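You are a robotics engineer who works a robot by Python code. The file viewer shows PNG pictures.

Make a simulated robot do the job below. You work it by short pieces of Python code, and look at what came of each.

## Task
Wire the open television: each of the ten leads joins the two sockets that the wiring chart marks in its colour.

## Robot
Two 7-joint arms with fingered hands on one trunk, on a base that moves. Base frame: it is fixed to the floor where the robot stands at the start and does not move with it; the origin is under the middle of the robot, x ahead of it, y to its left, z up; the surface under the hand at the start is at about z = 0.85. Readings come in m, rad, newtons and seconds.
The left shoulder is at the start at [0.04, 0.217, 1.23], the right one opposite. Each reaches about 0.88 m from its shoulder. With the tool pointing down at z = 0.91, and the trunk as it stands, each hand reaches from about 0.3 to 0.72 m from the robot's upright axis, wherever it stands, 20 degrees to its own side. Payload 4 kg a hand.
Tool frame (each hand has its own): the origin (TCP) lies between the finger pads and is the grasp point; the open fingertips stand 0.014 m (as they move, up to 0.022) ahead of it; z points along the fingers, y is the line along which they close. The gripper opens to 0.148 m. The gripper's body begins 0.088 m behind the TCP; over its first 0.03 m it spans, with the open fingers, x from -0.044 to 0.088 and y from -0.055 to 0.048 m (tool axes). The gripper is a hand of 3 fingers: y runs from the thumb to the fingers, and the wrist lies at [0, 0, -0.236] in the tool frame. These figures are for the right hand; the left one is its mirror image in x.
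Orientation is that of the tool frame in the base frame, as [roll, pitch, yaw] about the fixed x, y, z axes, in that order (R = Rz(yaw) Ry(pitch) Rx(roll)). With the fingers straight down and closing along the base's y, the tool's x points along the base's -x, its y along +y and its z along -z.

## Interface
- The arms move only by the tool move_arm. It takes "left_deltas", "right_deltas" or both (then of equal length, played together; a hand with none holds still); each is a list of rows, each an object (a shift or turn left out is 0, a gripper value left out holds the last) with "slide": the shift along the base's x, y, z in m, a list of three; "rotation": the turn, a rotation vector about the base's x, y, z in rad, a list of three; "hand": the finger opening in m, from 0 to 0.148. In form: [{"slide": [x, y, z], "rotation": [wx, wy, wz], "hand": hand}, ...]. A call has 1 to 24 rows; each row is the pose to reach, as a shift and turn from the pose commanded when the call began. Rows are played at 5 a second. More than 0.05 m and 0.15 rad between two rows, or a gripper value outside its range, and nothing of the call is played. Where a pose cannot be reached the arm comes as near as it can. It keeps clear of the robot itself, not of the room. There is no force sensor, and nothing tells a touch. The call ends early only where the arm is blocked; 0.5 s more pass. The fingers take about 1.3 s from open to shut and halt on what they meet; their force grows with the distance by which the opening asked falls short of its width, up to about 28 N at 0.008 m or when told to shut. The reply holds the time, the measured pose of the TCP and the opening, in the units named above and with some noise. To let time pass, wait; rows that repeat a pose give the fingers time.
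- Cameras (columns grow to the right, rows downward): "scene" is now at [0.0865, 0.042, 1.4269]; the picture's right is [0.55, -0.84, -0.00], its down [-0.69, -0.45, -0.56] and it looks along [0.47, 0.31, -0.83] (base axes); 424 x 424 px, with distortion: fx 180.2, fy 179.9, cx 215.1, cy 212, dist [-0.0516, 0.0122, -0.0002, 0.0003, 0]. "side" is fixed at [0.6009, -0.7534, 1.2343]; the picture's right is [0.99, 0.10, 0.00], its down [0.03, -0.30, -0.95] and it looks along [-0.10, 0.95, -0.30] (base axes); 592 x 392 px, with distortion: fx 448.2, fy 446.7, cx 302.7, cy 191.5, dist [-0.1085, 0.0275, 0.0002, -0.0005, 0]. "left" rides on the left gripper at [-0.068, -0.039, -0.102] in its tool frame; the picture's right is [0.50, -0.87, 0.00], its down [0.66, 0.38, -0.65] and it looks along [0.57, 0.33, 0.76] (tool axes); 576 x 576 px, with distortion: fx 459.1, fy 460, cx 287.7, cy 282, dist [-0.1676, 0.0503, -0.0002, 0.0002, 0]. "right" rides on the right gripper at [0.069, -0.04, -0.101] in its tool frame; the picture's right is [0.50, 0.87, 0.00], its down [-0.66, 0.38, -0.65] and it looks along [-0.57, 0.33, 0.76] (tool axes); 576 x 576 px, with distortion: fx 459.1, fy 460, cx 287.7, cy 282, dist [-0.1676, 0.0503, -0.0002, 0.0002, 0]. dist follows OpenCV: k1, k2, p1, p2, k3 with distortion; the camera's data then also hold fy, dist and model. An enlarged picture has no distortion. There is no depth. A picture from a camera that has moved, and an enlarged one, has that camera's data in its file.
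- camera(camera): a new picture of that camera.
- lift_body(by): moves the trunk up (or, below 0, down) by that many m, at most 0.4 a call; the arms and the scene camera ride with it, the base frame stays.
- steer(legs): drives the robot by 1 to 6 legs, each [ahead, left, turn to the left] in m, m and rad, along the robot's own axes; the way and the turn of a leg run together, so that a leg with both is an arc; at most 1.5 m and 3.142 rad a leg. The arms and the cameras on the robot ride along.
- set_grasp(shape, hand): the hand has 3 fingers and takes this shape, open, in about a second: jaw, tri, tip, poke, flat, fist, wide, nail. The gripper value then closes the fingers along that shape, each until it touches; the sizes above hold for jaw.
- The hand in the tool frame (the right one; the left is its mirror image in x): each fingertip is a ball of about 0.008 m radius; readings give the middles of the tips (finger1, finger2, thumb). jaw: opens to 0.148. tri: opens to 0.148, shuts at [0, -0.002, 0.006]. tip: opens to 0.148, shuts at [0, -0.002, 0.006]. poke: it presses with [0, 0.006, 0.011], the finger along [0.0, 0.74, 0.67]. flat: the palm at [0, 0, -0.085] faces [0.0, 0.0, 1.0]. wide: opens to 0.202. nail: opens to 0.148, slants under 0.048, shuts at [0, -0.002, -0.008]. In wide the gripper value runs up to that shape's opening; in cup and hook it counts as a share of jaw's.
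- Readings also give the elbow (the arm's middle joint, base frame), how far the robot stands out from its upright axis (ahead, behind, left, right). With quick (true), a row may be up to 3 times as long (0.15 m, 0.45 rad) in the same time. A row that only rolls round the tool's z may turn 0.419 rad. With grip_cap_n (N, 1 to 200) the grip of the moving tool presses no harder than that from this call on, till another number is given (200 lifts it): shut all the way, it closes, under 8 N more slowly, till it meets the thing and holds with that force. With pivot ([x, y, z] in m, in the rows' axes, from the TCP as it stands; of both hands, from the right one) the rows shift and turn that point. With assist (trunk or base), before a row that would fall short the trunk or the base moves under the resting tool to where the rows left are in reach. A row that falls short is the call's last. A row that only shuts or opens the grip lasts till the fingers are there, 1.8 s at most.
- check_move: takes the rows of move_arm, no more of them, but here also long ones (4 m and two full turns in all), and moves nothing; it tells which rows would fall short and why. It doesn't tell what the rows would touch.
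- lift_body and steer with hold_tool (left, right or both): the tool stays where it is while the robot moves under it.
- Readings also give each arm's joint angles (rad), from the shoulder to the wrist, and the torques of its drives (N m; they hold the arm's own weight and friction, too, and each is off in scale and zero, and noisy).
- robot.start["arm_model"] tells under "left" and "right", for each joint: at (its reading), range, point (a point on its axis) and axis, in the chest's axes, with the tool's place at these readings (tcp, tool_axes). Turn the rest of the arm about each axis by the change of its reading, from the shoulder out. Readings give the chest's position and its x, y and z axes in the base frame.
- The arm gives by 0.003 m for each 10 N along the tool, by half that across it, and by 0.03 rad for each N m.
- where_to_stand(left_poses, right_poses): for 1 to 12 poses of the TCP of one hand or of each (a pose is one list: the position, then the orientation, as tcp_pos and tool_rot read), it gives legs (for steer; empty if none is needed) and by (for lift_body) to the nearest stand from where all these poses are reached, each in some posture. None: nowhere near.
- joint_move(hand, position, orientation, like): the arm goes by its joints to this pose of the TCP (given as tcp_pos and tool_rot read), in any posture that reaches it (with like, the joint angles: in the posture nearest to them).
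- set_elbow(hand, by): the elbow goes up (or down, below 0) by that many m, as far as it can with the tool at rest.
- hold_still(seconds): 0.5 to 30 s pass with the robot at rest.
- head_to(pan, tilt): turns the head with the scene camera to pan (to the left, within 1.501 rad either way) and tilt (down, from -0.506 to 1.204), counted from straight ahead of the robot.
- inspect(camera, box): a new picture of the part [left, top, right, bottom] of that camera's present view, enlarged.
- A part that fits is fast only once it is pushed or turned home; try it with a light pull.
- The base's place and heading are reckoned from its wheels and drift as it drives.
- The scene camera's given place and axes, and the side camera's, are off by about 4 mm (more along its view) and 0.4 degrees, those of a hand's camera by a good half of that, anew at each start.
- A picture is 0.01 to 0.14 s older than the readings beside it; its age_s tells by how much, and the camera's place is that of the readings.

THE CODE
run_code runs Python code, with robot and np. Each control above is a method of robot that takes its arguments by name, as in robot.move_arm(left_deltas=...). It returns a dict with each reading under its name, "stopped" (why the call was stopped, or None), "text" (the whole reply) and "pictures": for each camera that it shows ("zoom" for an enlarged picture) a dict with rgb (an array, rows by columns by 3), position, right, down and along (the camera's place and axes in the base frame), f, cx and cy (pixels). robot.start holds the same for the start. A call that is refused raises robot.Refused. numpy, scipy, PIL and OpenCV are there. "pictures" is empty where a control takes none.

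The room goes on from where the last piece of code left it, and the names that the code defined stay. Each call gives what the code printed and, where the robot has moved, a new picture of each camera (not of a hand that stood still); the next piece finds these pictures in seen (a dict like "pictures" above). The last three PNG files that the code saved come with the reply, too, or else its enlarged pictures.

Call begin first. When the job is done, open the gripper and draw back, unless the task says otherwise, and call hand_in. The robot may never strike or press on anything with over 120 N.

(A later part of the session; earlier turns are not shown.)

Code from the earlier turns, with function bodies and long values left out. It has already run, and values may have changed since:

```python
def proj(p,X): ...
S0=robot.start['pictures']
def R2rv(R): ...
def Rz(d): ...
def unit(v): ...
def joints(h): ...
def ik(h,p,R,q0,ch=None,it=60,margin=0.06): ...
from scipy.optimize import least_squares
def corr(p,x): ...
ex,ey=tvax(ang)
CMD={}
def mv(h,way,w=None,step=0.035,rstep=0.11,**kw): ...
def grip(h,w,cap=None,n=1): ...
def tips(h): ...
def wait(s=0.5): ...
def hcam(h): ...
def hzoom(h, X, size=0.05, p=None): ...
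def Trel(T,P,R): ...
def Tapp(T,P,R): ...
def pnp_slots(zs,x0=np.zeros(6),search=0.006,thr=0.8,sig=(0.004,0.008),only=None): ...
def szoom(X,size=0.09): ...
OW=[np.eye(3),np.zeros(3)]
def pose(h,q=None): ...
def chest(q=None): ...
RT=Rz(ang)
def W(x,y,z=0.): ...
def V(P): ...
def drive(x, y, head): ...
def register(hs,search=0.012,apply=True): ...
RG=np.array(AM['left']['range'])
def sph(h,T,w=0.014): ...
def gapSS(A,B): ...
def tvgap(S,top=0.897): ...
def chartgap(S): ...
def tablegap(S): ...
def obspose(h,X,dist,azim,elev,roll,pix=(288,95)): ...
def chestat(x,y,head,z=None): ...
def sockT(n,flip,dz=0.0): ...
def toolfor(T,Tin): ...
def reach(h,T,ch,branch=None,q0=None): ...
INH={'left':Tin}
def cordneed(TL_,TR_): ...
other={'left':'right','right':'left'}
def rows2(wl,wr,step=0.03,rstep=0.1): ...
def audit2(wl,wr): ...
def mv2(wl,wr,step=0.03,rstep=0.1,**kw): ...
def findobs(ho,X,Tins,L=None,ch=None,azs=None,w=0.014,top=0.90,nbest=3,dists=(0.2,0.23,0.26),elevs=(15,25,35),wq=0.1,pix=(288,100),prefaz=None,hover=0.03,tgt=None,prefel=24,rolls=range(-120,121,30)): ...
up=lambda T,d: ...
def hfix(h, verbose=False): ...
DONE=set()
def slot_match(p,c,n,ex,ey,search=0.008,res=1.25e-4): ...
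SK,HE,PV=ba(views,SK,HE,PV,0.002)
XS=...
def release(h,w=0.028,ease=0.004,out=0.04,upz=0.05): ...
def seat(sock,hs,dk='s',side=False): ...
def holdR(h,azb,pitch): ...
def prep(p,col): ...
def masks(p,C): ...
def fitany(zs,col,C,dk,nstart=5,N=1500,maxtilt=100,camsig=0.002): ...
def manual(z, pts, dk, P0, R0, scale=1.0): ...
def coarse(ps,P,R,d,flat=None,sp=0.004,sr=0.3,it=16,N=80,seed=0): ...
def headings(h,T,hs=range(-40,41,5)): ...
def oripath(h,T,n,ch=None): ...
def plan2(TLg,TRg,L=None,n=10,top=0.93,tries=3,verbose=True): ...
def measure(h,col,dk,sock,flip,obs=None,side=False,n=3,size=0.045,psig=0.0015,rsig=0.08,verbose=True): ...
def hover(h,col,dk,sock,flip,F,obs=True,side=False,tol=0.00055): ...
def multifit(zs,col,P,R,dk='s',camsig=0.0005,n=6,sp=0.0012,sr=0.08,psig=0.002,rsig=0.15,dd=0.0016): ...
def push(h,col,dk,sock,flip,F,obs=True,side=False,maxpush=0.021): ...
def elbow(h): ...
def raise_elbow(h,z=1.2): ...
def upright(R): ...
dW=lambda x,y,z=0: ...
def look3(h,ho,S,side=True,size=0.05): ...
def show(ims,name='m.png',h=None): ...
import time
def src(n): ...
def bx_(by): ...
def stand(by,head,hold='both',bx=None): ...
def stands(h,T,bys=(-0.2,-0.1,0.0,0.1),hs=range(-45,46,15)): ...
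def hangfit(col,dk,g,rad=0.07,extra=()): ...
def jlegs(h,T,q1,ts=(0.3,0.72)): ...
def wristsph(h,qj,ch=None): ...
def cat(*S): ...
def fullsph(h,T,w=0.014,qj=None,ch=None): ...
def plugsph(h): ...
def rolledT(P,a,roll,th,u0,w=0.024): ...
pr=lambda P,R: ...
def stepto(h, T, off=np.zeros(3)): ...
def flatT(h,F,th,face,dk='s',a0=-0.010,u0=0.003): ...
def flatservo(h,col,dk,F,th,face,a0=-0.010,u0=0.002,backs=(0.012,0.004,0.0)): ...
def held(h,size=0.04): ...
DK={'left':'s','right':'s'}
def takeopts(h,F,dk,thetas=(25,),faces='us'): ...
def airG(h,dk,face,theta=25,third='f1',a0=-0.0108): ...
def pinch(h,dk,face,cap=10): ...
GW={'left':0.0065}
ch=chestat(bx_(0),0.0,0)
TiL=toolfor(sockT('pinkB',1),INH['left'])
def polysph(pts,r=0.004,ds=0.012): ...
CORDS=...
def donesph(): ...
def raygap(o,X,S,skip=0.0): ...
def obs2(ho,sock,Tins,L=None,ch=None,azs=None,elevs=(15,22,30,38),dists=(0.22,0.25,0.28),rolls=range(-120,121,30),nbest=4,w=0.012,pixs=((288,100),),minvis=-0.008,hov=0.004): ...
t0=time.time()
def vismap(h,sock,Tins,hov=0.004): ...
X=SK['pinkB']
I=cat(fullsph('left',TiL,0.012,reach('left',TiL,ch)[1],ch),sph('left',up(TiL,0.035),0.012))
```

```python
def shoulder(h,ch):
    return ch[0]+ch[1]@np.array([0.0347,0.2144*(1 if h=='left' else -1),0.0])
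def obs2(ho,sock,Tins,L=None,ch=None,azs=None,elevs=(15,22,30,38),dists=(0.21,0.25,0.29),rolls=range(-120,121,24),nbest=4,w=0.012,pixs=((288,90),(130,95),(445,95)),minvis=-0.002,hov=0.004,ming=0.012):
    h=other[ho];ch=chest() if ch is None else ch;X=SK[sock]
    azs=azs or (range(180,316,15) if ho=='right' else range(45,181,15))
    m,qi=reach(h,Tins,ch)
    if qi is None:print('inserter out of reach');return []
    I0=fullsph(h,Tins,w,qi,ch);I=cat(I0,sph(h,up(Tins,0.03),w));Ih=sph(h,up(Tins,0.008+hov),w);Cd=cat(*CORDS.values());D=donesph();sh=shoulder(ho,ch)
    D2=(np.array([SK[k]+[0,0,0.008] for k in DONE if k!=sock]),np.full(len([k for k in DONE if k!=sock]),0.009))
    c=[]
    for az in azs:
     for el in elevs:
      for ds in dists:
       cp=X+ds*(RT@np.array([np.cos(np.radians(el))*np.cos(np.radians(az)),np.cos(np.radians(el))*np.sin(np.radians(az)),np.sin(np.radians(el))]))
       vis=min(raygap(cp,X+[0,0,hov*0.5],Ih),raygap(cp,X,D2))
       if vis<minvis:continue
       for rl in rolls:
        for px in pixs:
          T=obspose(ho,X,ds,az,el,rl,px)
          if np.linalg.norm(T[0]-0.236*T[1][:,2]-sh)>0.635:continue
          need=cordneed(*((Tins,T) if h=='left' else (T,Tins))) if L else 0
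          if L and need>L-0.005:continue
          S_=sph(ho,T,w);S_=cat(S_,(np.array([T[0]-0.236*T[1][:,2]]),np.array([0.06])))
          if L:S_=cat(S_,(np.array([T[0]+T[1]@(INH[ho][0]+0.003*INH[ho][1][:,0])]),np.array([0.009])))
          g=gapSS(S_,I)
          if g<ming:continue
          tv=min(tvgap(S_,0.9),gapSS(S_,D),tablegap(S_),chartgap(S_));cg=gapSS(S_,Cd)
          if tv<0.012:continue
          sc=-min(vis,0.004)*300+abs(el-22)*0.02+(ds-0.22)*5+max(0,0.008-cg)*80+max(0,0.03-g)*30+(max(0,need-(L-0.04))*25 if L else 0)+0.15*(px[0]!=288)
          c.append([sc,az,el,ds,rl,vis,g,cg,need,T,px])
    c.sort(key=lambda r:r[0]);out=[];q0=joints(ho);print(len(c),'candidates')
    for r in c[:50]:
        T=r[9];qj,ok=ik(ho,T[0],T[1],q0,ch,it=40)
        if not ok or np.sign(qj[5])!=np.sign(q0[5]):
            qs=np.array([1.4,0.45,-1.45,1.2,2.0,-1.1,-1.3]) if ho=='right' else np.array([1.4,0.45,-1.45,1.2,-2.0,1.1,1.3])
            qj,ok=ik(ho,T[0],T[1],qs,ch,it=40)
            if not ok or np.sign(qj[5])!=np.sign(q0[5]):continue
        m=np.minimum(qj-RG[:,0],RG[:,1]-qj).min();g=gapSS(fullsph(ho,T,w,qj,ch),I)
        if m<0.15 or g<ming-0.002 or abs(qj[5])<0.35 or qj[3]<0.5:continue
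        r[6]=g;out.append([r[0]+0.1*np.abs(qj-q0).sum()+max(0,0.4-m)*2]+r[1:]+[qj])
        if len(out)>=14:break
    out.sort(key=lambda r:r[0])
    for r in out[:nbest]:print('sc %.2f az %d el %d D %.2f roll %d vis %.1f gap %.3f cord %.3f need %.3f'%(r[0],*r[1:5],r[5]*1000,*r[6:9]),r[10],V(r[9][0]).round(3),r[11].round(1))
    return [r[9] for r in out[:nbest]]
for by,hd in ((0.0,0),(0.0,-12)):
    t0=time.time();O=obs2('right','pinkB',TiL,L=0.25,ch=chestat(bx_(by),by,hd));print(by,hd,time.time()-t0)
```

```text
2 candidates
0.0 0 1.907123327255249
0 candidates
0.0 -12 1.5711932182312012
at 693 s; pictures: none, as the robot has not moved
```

```python
SIDEP=corr(S0['side'],XS)['position']
def holder(ho,sock,Tins,L,ch,N=6000,nbest=3,side=True,w=0.012,seed=0,ming=0.02):
    h=other[ho];X=SK[sock];rng=np.random.default_rng(seed);m,qi=reach(h,Tins,ch)
    I=cat(fullsph(h,Tins,w,qi,ch),sph(h,up(Tins,0.03),w));Cd=cat(*CORDS.values());D=donesph();sh=shoulder(ho,ch);c=[];q0=joints(ho)
    print('side vis by inserter %.3f'%raygap(SIDEP,X+[0,0,0.003],cat(fullsph(h,up(Tins,0.012),w,qi,ch))))
    sg=1 if ho=='right' else -1
    for i in range(N):
        P=X+dW(rng.uniform(-0.17,0.06),-sg*rng.uniform(-0.03,0.2),rng.uniform(0.05,0.17))
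        R=holdR(ho,180+sg*rng.uniform(0,120),rng.uniform(15,75))@Rz(rng.uniform(-100,100));T=(P,R)
        if np.linalg.norm(P-0.236*R[:,2]-sh)>0.62:continue
        need=cordneed(*((Tins,T) if h=='left' else (T,Tins)))
        if need>L:continue
        S_=cat(sph(ho,T,w),(np.array([P-0.236*R[:,2],P+0.02*R[:,2]]),np.array([0.065,0.012])));g=gapSS(S_,I)
        if g<ming:continue
        if min(tvgap(S_,0.9),gapSS(S_,D),tablegap(S_),chartgap(S_))<0.02:continue
        v=raygap(SIDEP,X+[0,0,0.008],S_) if side else 1
        if v<0.008:continue
        cg=gapSS(S_,Cd)
        c.append([max(0,0.01-cg)*80+max(0,0.04-g)*30+max(0,need-(L-0.05))*25+max(0,0.02-v)*30,g,cg,need,v,T])
    c.sort(key=lambda r:r[0]);out=[];print(len(c))
    for r in c[:40]:
        T=r[5]
        for qs in (q0,np.array([1.4,0.45,-1.45,1.2,2.0*sg,-1.1*sg,-1.3*sg])):
            qj,ok=ik(ho,T[0],T[1],qs,ch,it=40)
            if ok and np.sign(qj[5])==np.sign(q0[5]):break
        else:continue
        m=np.minimum(qj-RG[:,0],RG[:,1]-qj).min();A=fullsph(ho,T,w,qj,ch);r[1]=gapSS(A,I);r[4]=raygap(SIDEP,X+[0,0,0.008],A)
        if m<0.2 or r[1]<ming-0.005 or abs(qj[5])<0.5 or qj[3]<0.55 or (side and r[4]<0.005):continue
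        out.append([r[0]+0.1*np.abs(qj-q0).sum()+max(0,0.4-m)*2]+r[1:]+[qj])
    out.sort(key=lambda r:r[0])
    for r in out[:nbest]:print('sc %.2f gap %.3f cord %.3f need %.3f side %.3f'%tuple(r[:5]),V(r[5][0]).round(3),(RT.T@r[5][1][:,2]).round(2),r[6].round(1))
    return [r[5] for r in out[:nbest]]
for by,hd in ((0.0,0),(0.0,-12)):
    t0=time.time();O=holder('right','pinkB',TiL,0.25,chestat(bx_(by),by,hd),N=20000);print(by,hd,time.time()-t0)
```

```text
side vis by inserter 0.007
28
sc 2.73 gap 0.024 cord -0.001 need 0.224 side 0.024 [ 0.785 -0.119  0.978] [ 0.85  0.26 -0.45] [ 1.   0.4 -1.   1.2  0.7 -0.8 -2.8]
sc 3.43 gap 0.028 cord -0.007 need 0.249 side 0.015 [ 0.727 -0.151  0.957] [ 0.34  0.04 -0.94] [ 1.4  0.3 -1.3  0.8  1.6 -1.6 -2.7]
sc 3.54 gap 0.020 cord -0.008 need 0.240 side 0.015 [ 0.739 -0.135  0.982] [ 0.73  0.09 -0.68] [ 1.2  0.4 -1.2  1.4  1.  -1.3 -2.4]
0.0 0 11.953296184539795
side vis by inserter 0.007
8
0.0 -12 10.565759181976318
at 693 s; pictures: none, as the robot has not moved
```

```python
S_=sph('left',TiL,0.012)
for nm in ('pinkA','orangeA'):
    print(nm,gapSS(S_,(np.array([SK[nm]+[0,0,z] for z in (0,0.008,0.02,0.035)]),np.array([0.01,0.01,0.003,0.003]))))
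print('tv',tvgap(S_))
TiR=toolfor(sockT('pinkA',0),INH['right'])
stands('right',TiR,bys=(0.0,0.1),hs=(0,8,15,22,30))
for by,hd in ((0.0,18),(0.07,12)):
    t0=time.time();O=obs2('left','pinkA',TiR,L=0.24,ch=chestat(bx_(by),by,hd));print(by,hd,time.time()-t0)
```

```text
pinkA 0.0017180247118063468
orangeA 0.01697589988243864
tv -0.009
  by 0.0 8(0.35,0.61) 15(0.55,0.91) 22(0.68,1.11) 30(0.74,1.30)
  by 0.1 8(0.45,0.89) 15(0.60,1.09) 22(0.63,1.26) 30(0.67,1.40)
768 candidates
sc -0.97 az 135 el 22 D 0.21 roll -48 vis 10.9 gap 0.049 cord 0.168 need 0.194 (288, 90) [0.646 0.14  0.957] [ 1.4  0.3 -1.7  0.9 -0.9  0.8  1.6]
sc -0.96 az 135 el 22 D 0.21 roll -24 vis 10.9 gap 0.040 cord 0.161 need 0.179 (288, 90) [0.638 0.127 0.967] [ 1.4  0.3 -1.7  1.2 -1.2  0.7  1.7]
sc -0.87 az 120 el 22 D 0.21 roll 0 vis 12.3 gap 0.037 cord 0.157 need 0.168 (288, 90) [0.64  0.124 0.971] [ 1.4  0.2 -1.5  1.  -1.3  0.9  1. ]
sc -0.86 az 120 el 22 D 0.21 roll -24 vis 12.3 gap 0.046 cord 0.162 need 0.180 (288, 90) [0.655 0.134 0.967] [ 1.4  0.1 -1.5  0.6 -1.1  1.2  0.9]
0.0 18 4.033366680145264
821 candidates
sc -1.00 az 135 el 22 D 0.21 roll -48 vis 10.9 gap 0.049 cord 0.168 need 0.194 (288, 90) [0.646 0.14  0.957] [ 1.4  0.3 -1.8  1.2 -0.9  0.5  2. ]
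sc -0.93 az 135 el 22 D 0.21 roll -24 vis 10.9 gap 0.040 cord 0.161 need 0.179 (288, 90) [0.638 0.127 0.967] [ 1.6  0.3 -1.9  1.4 -1.3  0.4  2.1]
sc -0.92 az 120 el 22 D 0.21 roll 0 vis 12.3 gap 0.037 cord 0.157 need 0.168 (288, 90) [0.64  0.124 0.971] [ 1.4  0.3 -1.6  1.2 -1.4  0.7  1.4]
sc -0.92 az 120 el 22 D 0.21 roll -24 vis 12.3 gap 0.046 cord 0.162 need 0.180 (288, 90) [0.655 0.134 0.967] [ 1.4  0.2 -1.6  1.  -1.2  0.9  1.3]
0.07 12 4.2952799797058105
at 693 s; pictures: none, as the robot has not moved
```

```python
drive(bx_(0.02),0.02,16)
print(V(CMD['left'][0]),V(CMD['right'][0]))
O=obs2('left','pinkA',TiR,L=0.225)
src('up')
W2=plan2(up(O[0],0.05),up(TiR,0.05),L=0.24)
if W2:
    print(audit2(*W2))
    L_,R_=rows2(*W2);print('need',[round(cordneed(a,b),3) for a,b in list(zip(L_,R_))[::3]],'tcp dist',[round(np.linalg.norm(a[0]-b[0]),3) for a,b in list(zip(L_,R_))[::3]])
```

```text
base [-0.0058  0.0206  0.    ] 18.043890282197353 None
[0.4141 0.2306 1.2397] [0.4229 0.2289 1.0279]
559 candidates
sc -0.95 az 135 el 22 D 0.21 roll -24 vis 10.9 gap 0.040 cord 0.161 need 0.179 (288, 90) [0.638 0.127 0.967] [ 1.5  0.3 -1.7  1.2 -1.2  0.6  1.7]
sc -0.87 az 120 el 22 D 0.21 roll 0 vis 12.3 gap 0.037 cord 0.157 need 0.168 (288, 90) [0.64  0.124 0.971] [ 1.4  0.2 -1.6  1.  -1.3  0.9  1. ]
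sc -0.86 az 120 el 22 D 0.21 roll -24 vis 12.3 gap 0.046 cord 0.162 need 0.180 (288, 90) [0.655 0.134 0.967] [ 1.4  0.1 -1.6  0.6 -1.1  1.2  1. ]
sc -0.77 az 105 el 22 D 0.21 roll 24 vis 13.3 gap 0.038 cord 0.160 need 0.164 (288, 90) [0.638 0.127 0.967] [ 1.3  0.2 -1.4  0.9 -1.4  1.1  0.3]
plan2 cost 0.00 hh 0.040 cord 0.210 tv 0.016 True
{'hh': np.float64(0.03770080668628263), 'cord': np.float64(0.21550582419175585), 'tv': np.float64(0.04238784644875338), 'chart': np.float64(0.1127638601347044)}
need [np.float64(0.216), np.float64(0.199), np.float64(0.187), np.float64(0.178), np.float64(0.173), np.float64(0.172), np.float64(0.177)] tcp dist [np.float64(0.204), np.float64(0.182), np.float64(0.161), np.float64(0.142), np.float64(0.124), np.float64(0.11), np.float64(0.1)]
at 697 s; pictures: scene, right, left, side
```

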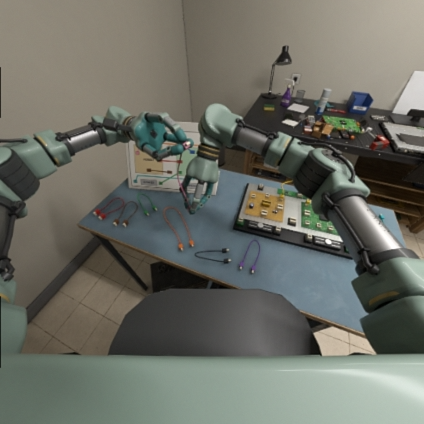

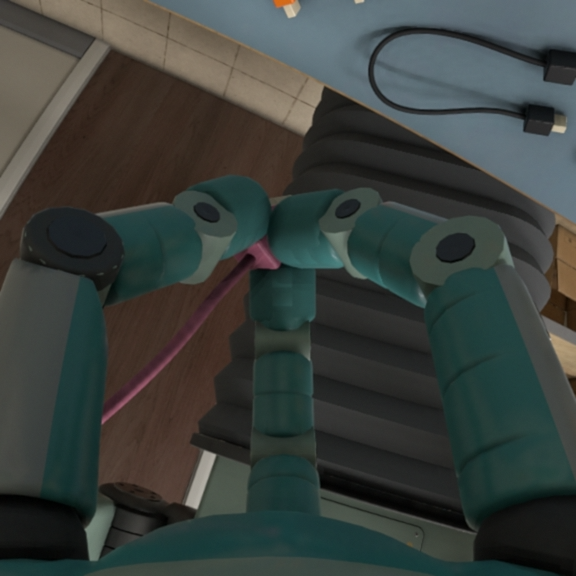

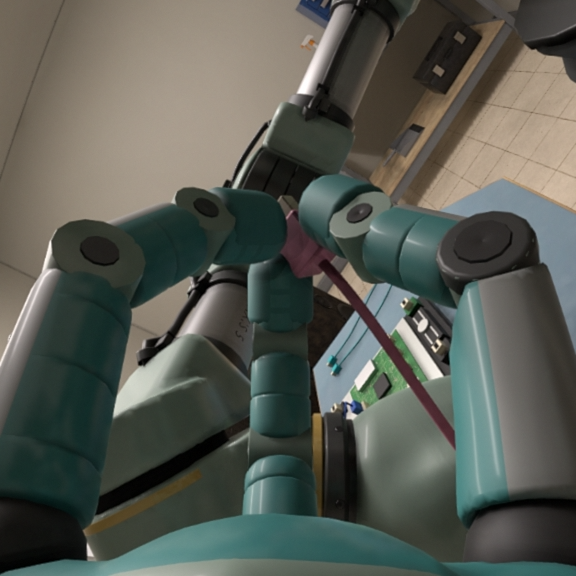

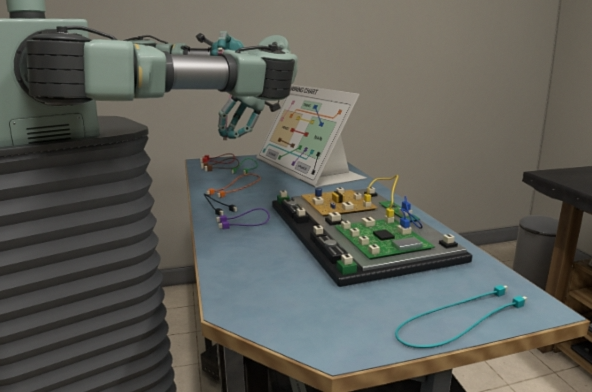

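```python
def audit3(wl,wr,heldL=True,heldR=True):
    L_,R_=rows2(wl,wr);q={h:joints(h) for h in CMD};gs=[];mj=9;cg=9;Cd=cat(*CORDS.values());ch=chest();cht=9
    for a,b in list(zip(L_,R_))[::2]+[(L_[-1],R_[-1])]:
        S={}
        for h,T,hd in(('left',a,heldL),('right',b,heldR)):
            q[h],ok=ik(h,T[0],T[1],q[h],ch,it=25);S[h]=fullsph(h,T,0.014,q[h],ch);mj=min(mj,abs(q[h][5]))
            if hd:
                P,R=Tapp(T,*INH[h]);S[h]=cat(S[h],(np.array([P+0.004*R[:,0],P-0.008*R[:,0]]),np.array([0.007,0.011])))
            cg=min(cg,gapSS(S[h],Cd));cht=min(cht,chartgap(S[h]))
        gs.append(gapSS(S['left'],S['right']))
    print('full gap %.3f (start %.3f) min|j6| %.2f cords %.3f chart %.3f'%(min(gs),gs[0],mj,cg,cht),q['left'].round(1),q['right'].round(1));return min(gs)
if audit3(*W2)>0.012:
    mv2(*W2);wait(0.5)
    register(['left','right'],search=0.014)
    print(joints('left'),joints('right'))
```

```text
full gap 0.037 (start 0.038) min|j6| 0.62 cords 0.044 chart 0.113 [ 1.6  0.3 -1.8  1.2 -1.1  0.6  1.8] [ 1.3  0.5 -1.2  1.1  2.1 -1.6 -2.4]
left at [0.5253 0.3814 1.0147] err mm [-1.4 -0.4 -2.6] deg [-0.1  0.4 -0. ] w 0.012
right at [0.5871 0.3309 0.958 ] err mm [-1.1 -0.7 -1. ] deg [-0.3  0.   0.3] w 0.012
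left few ['orangeA', 'pinkB']
right few ['tealB', 'brownA', 'pinkA']
[ 1.6    0.271 -1.82   1.25  -1.14   0.599  1.833] [ 1.314  0.553 -1.189  1.103  2.079 -1.592 -2.416]
at 703 s; pictures: scene, right, left, side
```

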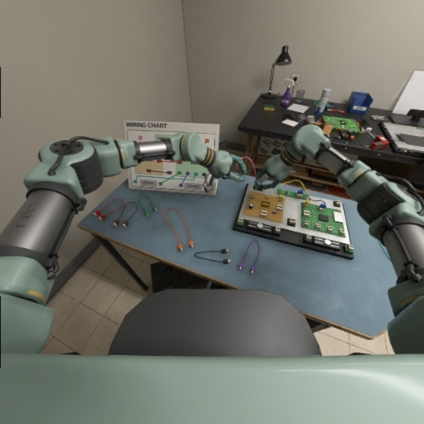

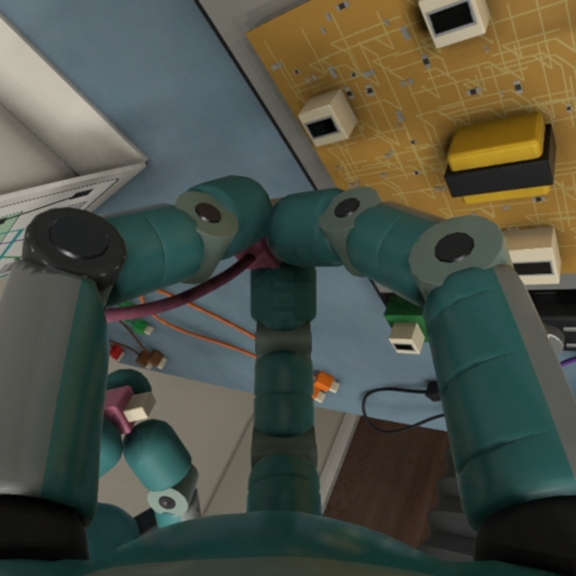

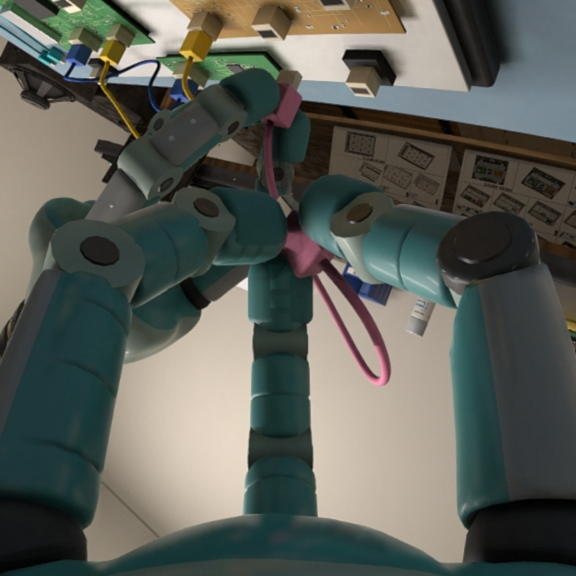

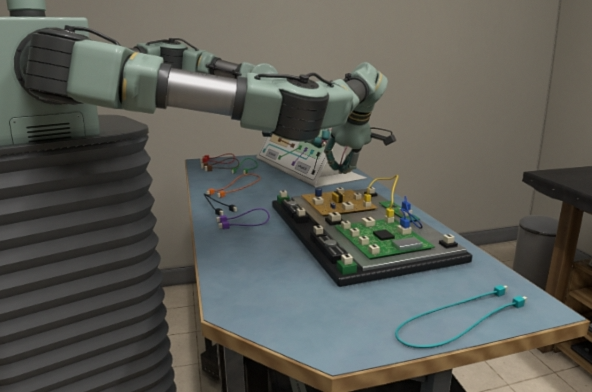

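```python
c=slot_match.__code__;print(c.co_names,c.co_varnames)
c=hfix.__code__;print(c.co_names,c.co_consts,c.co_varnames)
c=pnp_slots.__code__;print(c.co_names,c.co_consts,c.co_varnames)
pl,pr_=hcam('left'),hcam('right')
for p,ns in ((pl,['orangeA','pinkB','pinkA']),(pr_,['tealB','brownA','pinkA','orangeA','redA'])):
    for n in ns:
        r=slot_match(p,SK[n],n,W(1,0)-W(0,0),W(0,1)-W(0,0),search=0.014)
        print(n,proj(p,SK[n]).round(0),None if r is None else [np.round(x,4) if np.size(x)<5 else x.shape for x in r],SK[n])
```

```text
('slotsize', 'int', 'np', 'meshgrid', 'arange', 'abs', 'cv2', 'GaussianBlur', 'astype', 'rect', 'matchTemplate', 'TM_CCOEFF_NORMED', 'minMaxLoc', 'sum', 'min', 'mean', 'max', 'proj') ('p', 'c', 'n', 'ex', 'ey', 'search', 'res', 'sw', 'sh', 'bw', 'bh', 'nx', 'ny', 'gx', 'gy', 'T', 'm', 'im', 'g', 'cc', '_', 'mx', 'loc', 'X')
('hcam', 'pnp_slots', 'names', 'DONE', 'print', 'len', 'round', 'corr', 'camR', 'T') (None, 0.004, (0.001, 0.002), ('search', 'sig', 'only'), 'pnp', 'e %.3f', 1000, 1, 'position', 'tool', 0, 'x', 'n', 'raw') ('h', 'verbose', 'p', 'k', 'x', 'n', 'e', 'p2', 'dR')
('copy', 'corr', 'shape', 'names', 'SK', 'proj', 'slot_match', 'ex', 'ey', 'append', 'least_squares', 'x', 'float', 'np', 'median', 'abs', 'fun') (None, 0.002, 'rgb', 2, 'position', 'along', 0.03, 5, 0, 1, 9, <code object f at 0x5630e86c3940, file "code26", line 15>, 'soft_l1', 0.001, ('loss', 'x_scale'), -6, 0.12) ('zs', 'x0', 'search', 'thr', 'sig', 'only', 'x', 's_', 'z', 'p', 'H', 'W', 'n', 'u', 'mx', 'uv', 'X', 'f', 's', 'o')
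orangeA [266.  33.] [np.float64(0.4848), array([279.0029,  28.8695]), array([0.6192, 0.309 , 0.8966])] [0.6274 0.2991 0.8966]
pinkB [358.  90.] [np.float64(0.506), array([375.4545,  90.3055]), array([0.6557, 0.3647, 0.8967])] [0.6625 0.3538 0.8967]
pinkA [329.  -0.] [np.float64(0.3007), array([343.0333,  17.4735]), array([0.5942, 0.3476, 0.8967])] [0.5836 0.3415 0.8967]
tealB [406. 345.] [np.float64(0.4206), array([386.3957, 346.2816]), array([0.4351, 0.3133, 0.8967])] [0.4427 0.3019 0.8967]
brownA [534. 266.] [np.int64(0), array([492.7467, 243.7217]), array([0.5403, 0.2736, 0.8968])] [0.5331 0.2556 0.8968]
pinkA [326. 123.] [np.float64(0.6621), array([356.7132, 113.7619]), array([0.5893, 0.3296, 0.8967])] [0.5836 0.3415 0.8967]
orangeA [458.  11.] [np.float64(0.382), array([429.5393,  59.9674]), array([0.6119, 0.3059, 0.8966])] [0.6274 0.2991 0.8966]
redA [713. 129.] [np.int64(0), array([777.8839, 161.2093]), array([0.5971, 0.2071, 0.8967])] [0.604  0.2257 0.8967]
at 703 s; pictures: none, as the robot has not moved
```

```python
def reg2(hs=('left','right'),search=0.012,thr=0.72,apply=True):
    obs=[]
    for h in hs:
        p=hcam(h)
        for n in SK:
            if n in DONE:continue
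            u=proj(p,SK[n]);d=SK[n]-p['position']
            if d@p['along']<0.05 or min(u)<8 or max(u)>568 or -d[2]/np.linalg.norm(d)<0.22:continue
            mx,uv,X=slot_match(p,SK[n],n,ex,ey,search=search)
            if mx>thr:obs.append((h,n,mx,p,X,-d[2]/np.linalg.norm(d),np.linalg.norm(d)))
    if len(obs)<2:print('reg2 few',[o[:2] for o in obs]);return False
    C=np.mean([o[4] for o in obs],0)
    def f(x):
        r=[]
        for h,n,mx,p,X,se,L in obs:
            e=(Rz(np.degrees(x[2]))@(X-C)+C+[x[0],x[1],0]-SK[n]);v=unit((X-p['position'])*[1,1,0])
            r+=[e@v*se/(0.004*L+0.0003),e@np.cross([0,0,1],v)/(0.004*L+0.0003)]
        return np.r_[r,x[2]/0.015]
    s=least_squares(f,np.zeros(3),loss='soft_l1',x_scale=[1e-3,1e-3,1e-2]);x=s.x
    print('reg2',[o[0][0]+':'+o[1] for o in obs],'shift',(x[:2]*1000).round(1),'yaw %.2f'%np.degrees(x[2]),'res',np.abs(s.fun[:-1]).round(1).max())
    if apply:
        dR=Rz(np.degrees(x[2]));t=C+[x[0],x[1],0]-dR@C
        OW[0],OW[1]=dR@OW[0],dR@OW[1]+t
        for h in CMD:CMD[h]=(dR@CMD[h][0]+t,dR@CMD[h][1])
    return True
reg2()
def inhand(h,col,obs=True,side=False,n=5,psig=0.003,rsig=0.2):
    P,R=Tapp(pose(h),*INH[h]);C=P-0.005*R[:,0]
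    zs=[hzoom(h,C,0.045)]+([hzoom(other[h],C,0.05)] if obs else [])+([szoom(C,0.04)] if side else [])
    F=multifit(zs,col,P,R,DK[h],n=n,psig=psig,rsig=rsig,camsig=0.0012)
    T=zs[0]['tool'];T=(OW[0]@T[0]+OW[1],OW[0]@T[1]) if np.linalg.norm(T[0]-pose(h)[0])>0.004 else T
    new=Trel(T,F['P']+F['offp'][0],F['R'])
    print('inhand',h,F['inl'],F['n'],'dP',((new[0]-INH[h][0])*1000).round(1),'dR',np.degrees(R2rv(INH[h][1].T@new[1])).round(1),'off',(F['offp']*1000).round(1).tolist(),'theta %.0f'%np.degrees(np.arccos(new[1][2,0])))
    F['new']=new;return F
print(hzoom('right',pose('right')[0])['tool'][0],pose('right')[0])
F=inhand('right','pink');show(F['ims'])
```

```text
reg2 ['l:orangeB', 'l:orangeA', 'l:pinkB', 'r:tealB', 'r:brownA', 'r:pinkA'] shift [ 1.8 -1.2] yaw 0.07 res 0.6
[0.5871 0.3293 0.9577] [0.5888 0.3294 0.9578]
inhand right 87 100 dP [ 0.6  0.3 -0.3] dR [1.  0.3 0.8] off [[-0.2, -0.4, -0.1], [0.2, 0.2, 0.4]] theta 29
at 703 s; pictures: m.png
```

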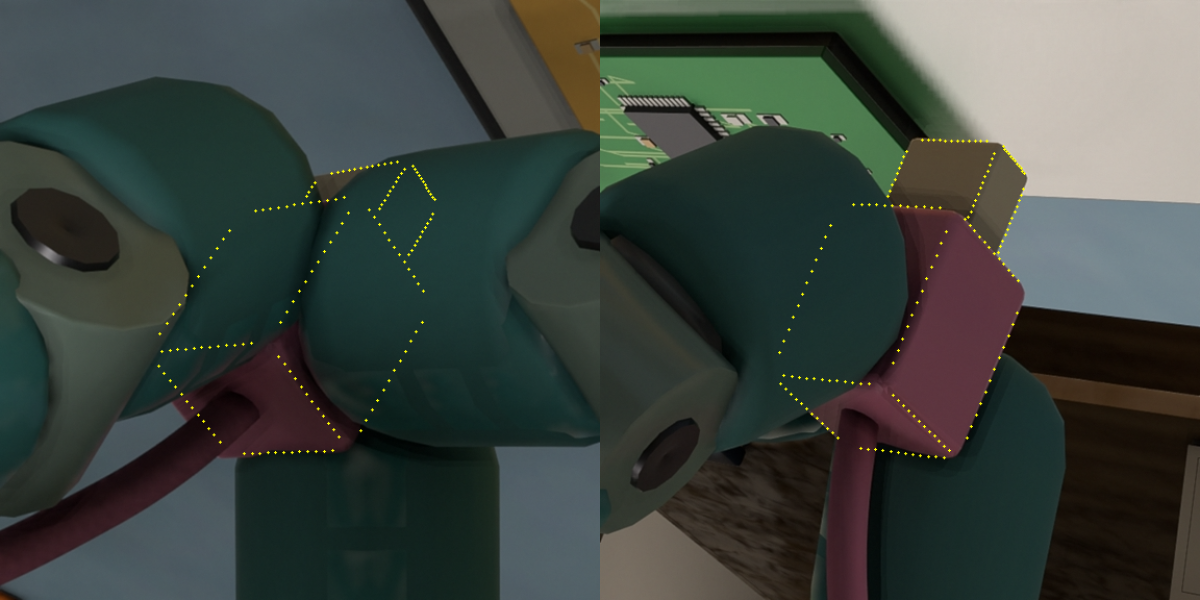

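```python
INH['right']=F['new']
TiR=toolfor(sockT('pinkA',0),INH['right'])
mv2([O[0]],[up(TiR,0.014)],step=0.015);wait(0.5)
F=measure('right','pink','s','pinkA',0,obs=True,n=2)
F=hover('right','pink','s','pinkA',0,F,obs=True)
show(F['ims'])
```

```text
left at [0.5275 0.3835 0.9675] err mm [0.8 1.7 0.2] deg [0.3 0.2 0.2] w 0.012
right at [0.5877 0.3327 0.9217] err mm [-0.4  0.6 -1.2] deg [-0.  -0.1 -0.1] w 0.0121
tip-slot [-1.6  0.6  5.1] rot [-0.1 -0.  -0.2] inl 99/111 pnp [2, 3] slip [ 0.4 -0.6  0.4] [-0.6 -0.2 -0.1] off 0.5
tip-slot [ 0.1 -0.1  5. ] rot [-0.2 -0.2  0.3] inl 100/112 pnp [2, 3] slip [0.1 0.6 0. ] [ 0.6 -0.1  0. ] off 0.7
tip-slot [0.2 0.8 1.5] rot [-0.6 -0.7  0.8] inl 88/107 pnp [2, 3] slip [-0.2 -0.2 -0.1] [ 0.5 -0.5 -0.4] off 0.5
tip-slot [0.2 0.5 1.4] rot [-0.5 -0.4  1.1] inl 91/108 pnp [2, 3] slip [-0.2  0.1 -0.1] [ 0.8 -0.2 -0.4] off 0.7
at 707 s; pictures: scene, right, left, side, m.png
```

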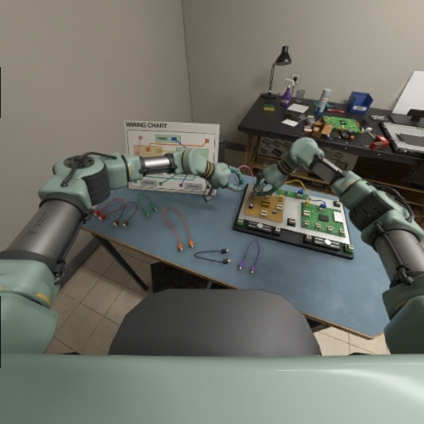

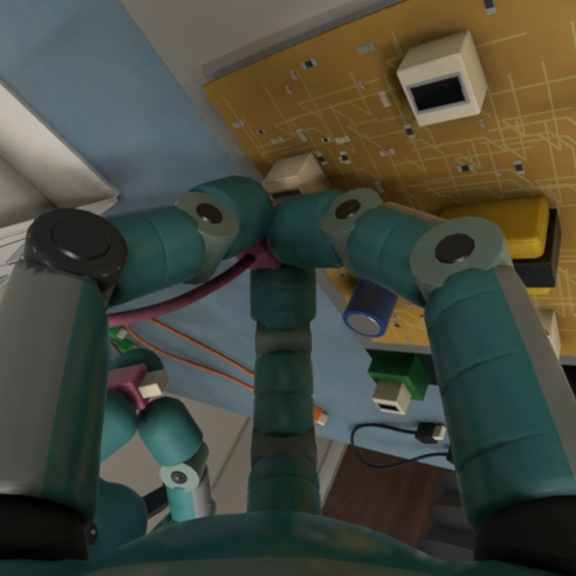

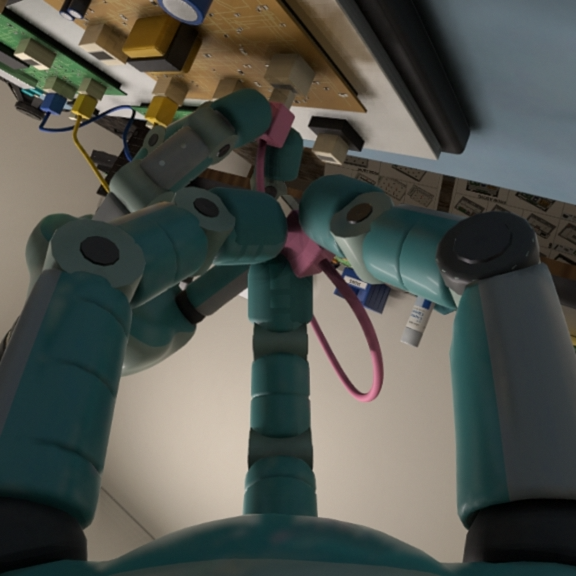

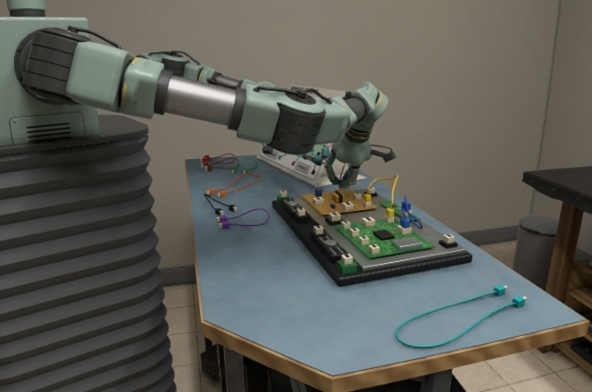

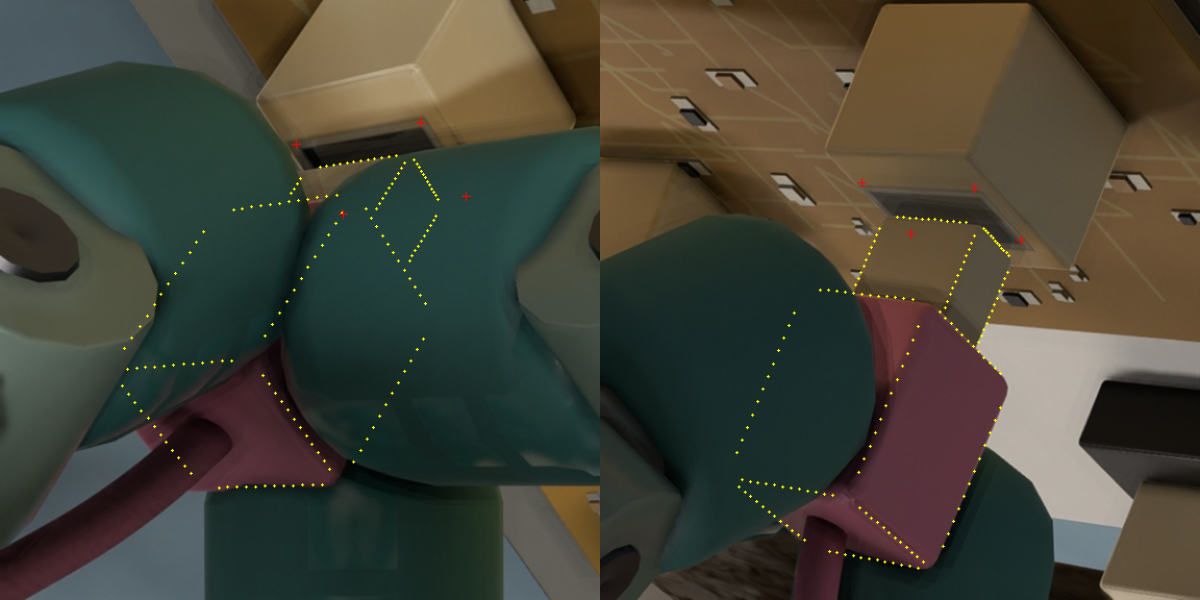

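```python
def push2(h,col,sock,flip,F,steps=(0.0045,0.003,0.003,0.003),cap=13,side=False,obs=True):
    ims=[];Ti=toolfor(sockT(sock,flip),INH[h]);z0=pose(h)[0][2];h0=F['e'][2] if abs(F['e'][2])<0.1 else F['e'][2]/1000
    if cap:grip(h,GW[h],cap=cap)
    for s in steps:
        mv(h,[(CMD[h][0]-[0,0,s],CMD[h][1])],verbose=False);wait(0.5);P=pose(h)[0]
        print('depth by tool %.1f lag %.1f lat'%((z0-P[2]-h0)*1000,(P[2]-CMD[h][0][2])*1000),(RT.T@(P-CMD[h][0])*1000)[:2].round(1),tips(h).ravel()[[0,1,2]]*1000)
        if obs:ims.append(hzoom(other[h],SK[sock]+[0,0,0.006],0.04)['rgb'])
        if side:ims.append(szoom(SK[sock]+[0,0,0.006],0.03)['rgb'][:,100:492])
    return ims
print(F['e'])
ims=push2('right','pink','pinkA',0,F);show(ims)
```

```text
[0.     0.0005 0.0014]
depth by tool 1.7 lag 0.7 lat [0.7 0.8] [3.2 2.2 2. ]
depth by tool 2.5 lag 2.3 lat [-0.1 -0.2] [3.4 0.8 0.9]
depth by tool 4.7 lag 2.4 lat [1.6 0.1] [3.4 0.8 0.9]
depth by tool 7.2 lag 1.9 lat [ 1.1 -0.7] [2.8 0.8 0.3]
at 714 s; pictures: scene, right, side, m.png
```

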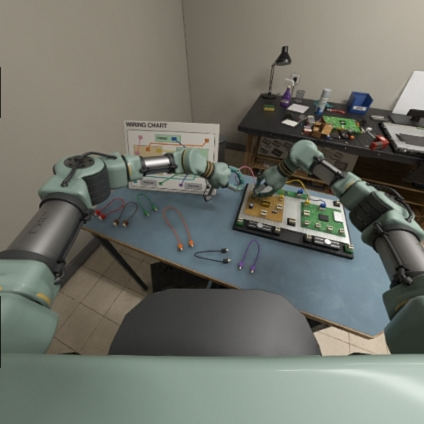

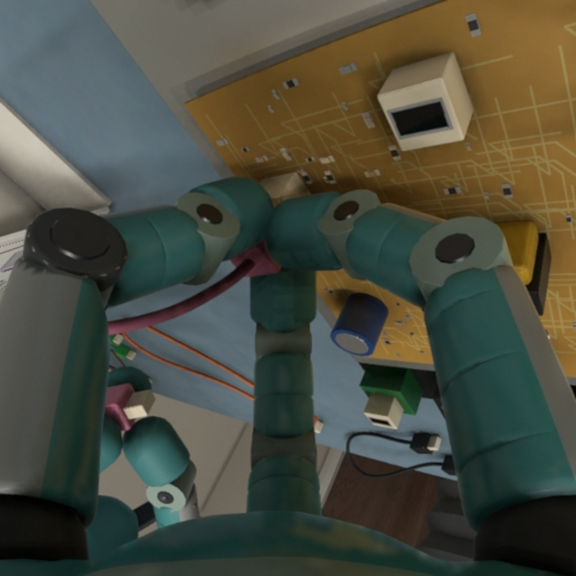

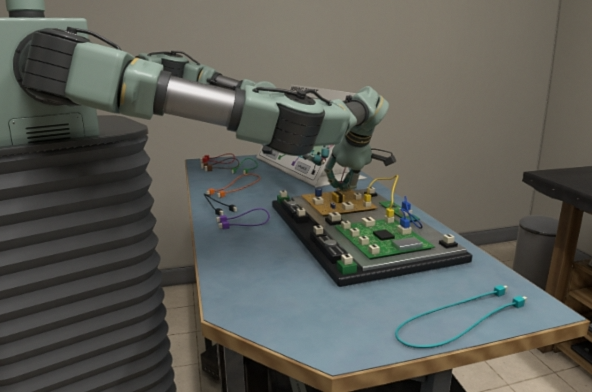

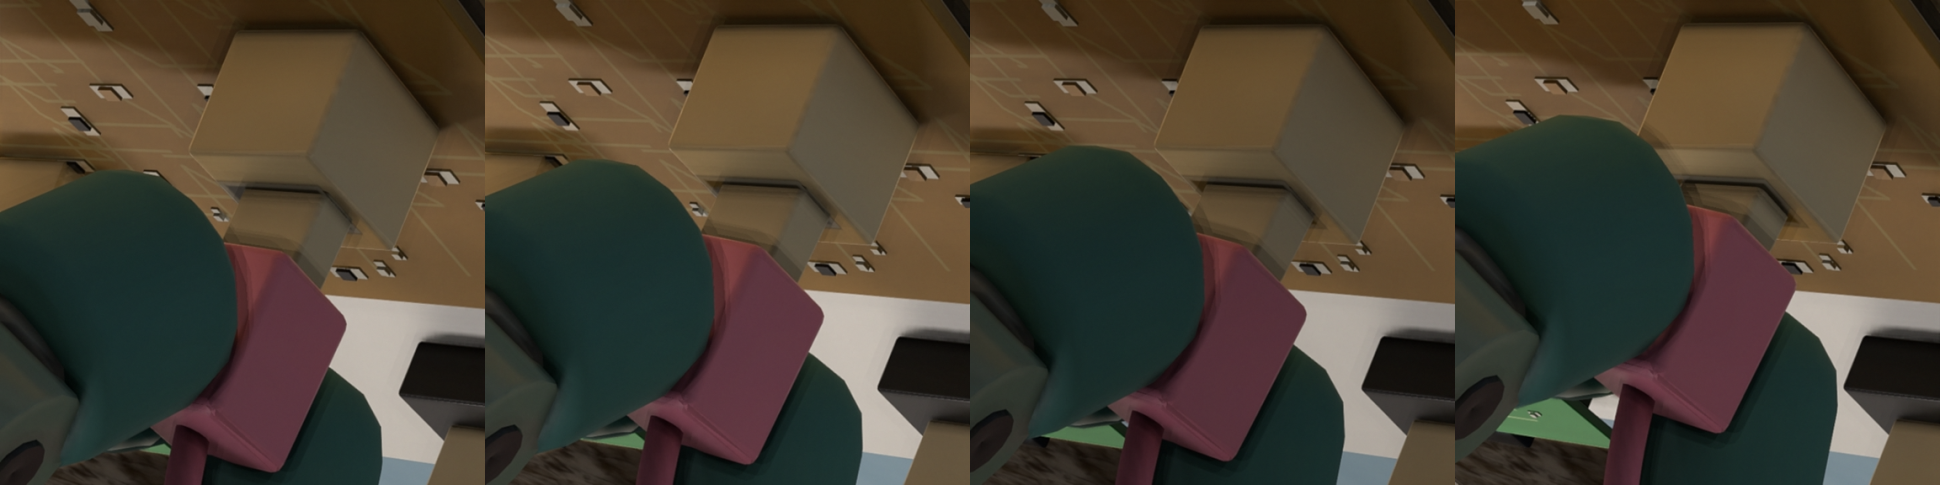

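```python
F['e']=np.array([0,0,-0.0072])
ims=push2('right','pink','pinkA',0,F,steps=(0.003,0.003),cap=None);show(ims,h=480)
```

```text
depth by tool 10.7 lag 1.1 lat [0.6 0.2] [2.8 0.8 0.3]
depth by tool 12.1 lag 2.2 lat [-0.4 -0.2] [2.9 0.7 1.2]
at 716 s; pictures: scene, right, side, m.png
```

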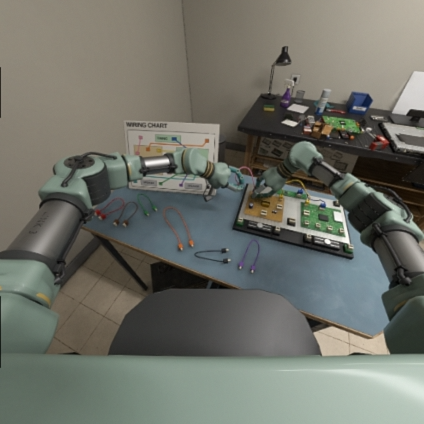

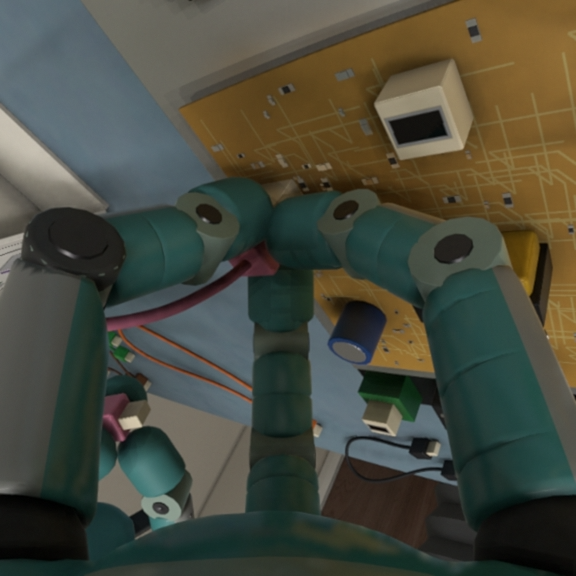

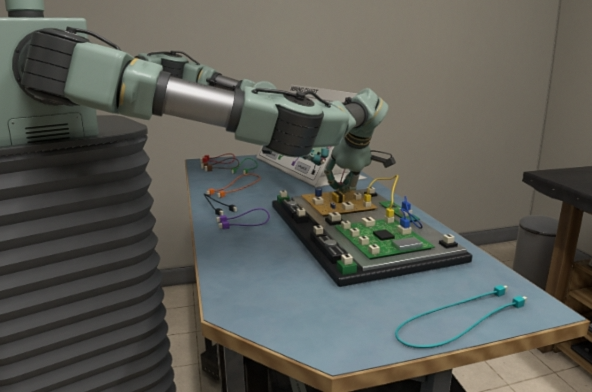

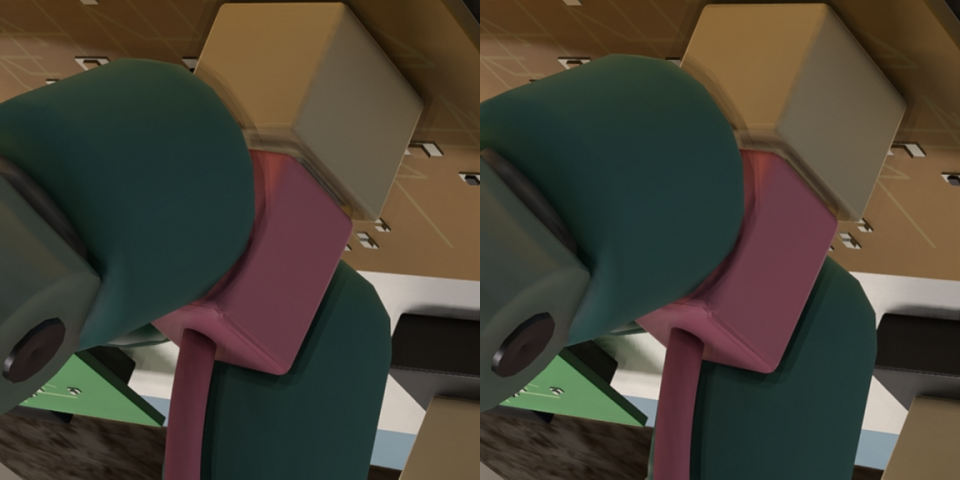

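```python
F['e']=np.array([0,0,-0.0121])
ims=push2('right','pink','pinkA',0,F,steps=(0.0025,),cap=None)
c=release.__code__;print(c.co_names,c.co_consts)
release('right',ease=0.004,out=0.03,upz=0.04)
DONE.add('pinkA');ims+=seat('pinkA',['left','right'],'s');show(ims,h=480)
```

```text
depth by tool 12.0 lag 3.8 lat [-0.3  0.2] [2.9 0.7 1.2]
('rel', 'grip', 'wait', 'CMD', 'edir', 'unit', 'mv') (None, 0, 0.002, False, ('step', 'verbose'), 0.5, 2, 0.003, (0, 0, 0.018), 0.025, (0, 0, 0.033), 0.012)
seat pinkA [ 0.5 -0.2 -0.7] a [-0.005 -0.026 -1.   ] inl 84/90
at 722 s; pictures: scene, right, side, m.png
```

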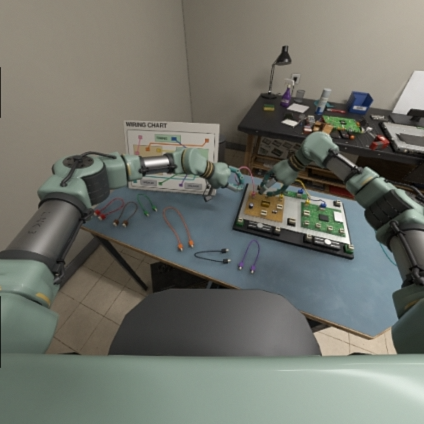

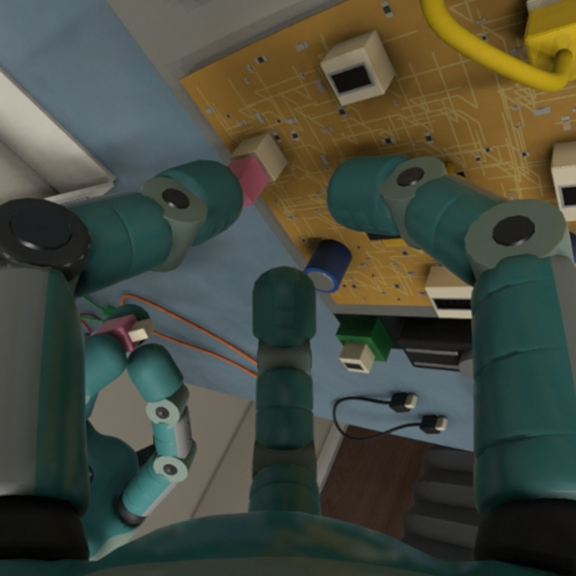

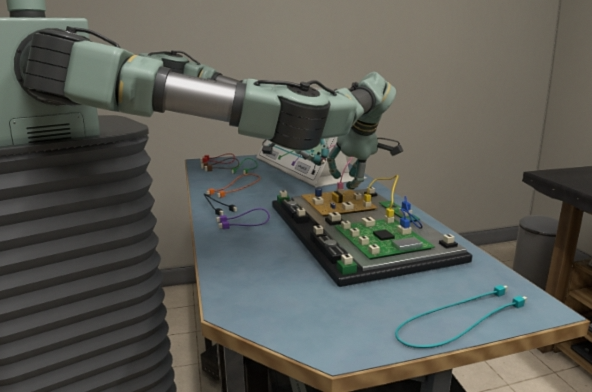

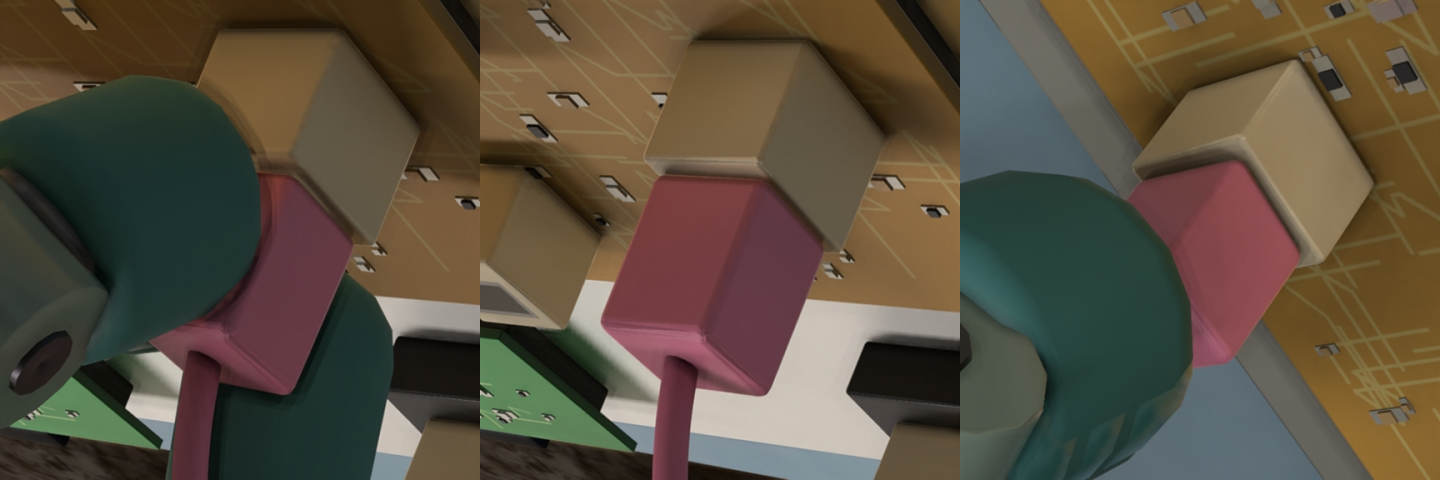

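```python
F=inhand('left','pink');i0=F['ims'];INH['left']=F['new']
grip('left',0.0,cap=10);wait(2.0);print(tips('left').ravel()*1000)
grip('left',GW['left'],cap=10);wait(1.0);print(tips('left').ravel()*1000)
F=inhand('left','pink',rsig=0.3);show(i0+F['ims'])
```

```text
inhand left 148 179 dP [-0.4 -1.2 -1.8] dR [1.8 5.2 2. ] off [[0.1, 0.1, 0.6], [0.0, -0.2, -0.5]] theta 42
[ -6.4   3.4   2.5  12.1   7.5   5.9   0.5 -14.9   5.9]
[ -6.4   3.4   2.5  12.1   7.5   5.9   0.5 -14.9   5.9]
inhand left 151 171 dP [-0.2 -0.2 -0.3] dR [-0.3  0.2 -0.5] off [[0.1, 0.0, 0.6], [0.0, -0.2, -0.5]] theta 43
at 726 s; pictures: scene, side, m.png
```

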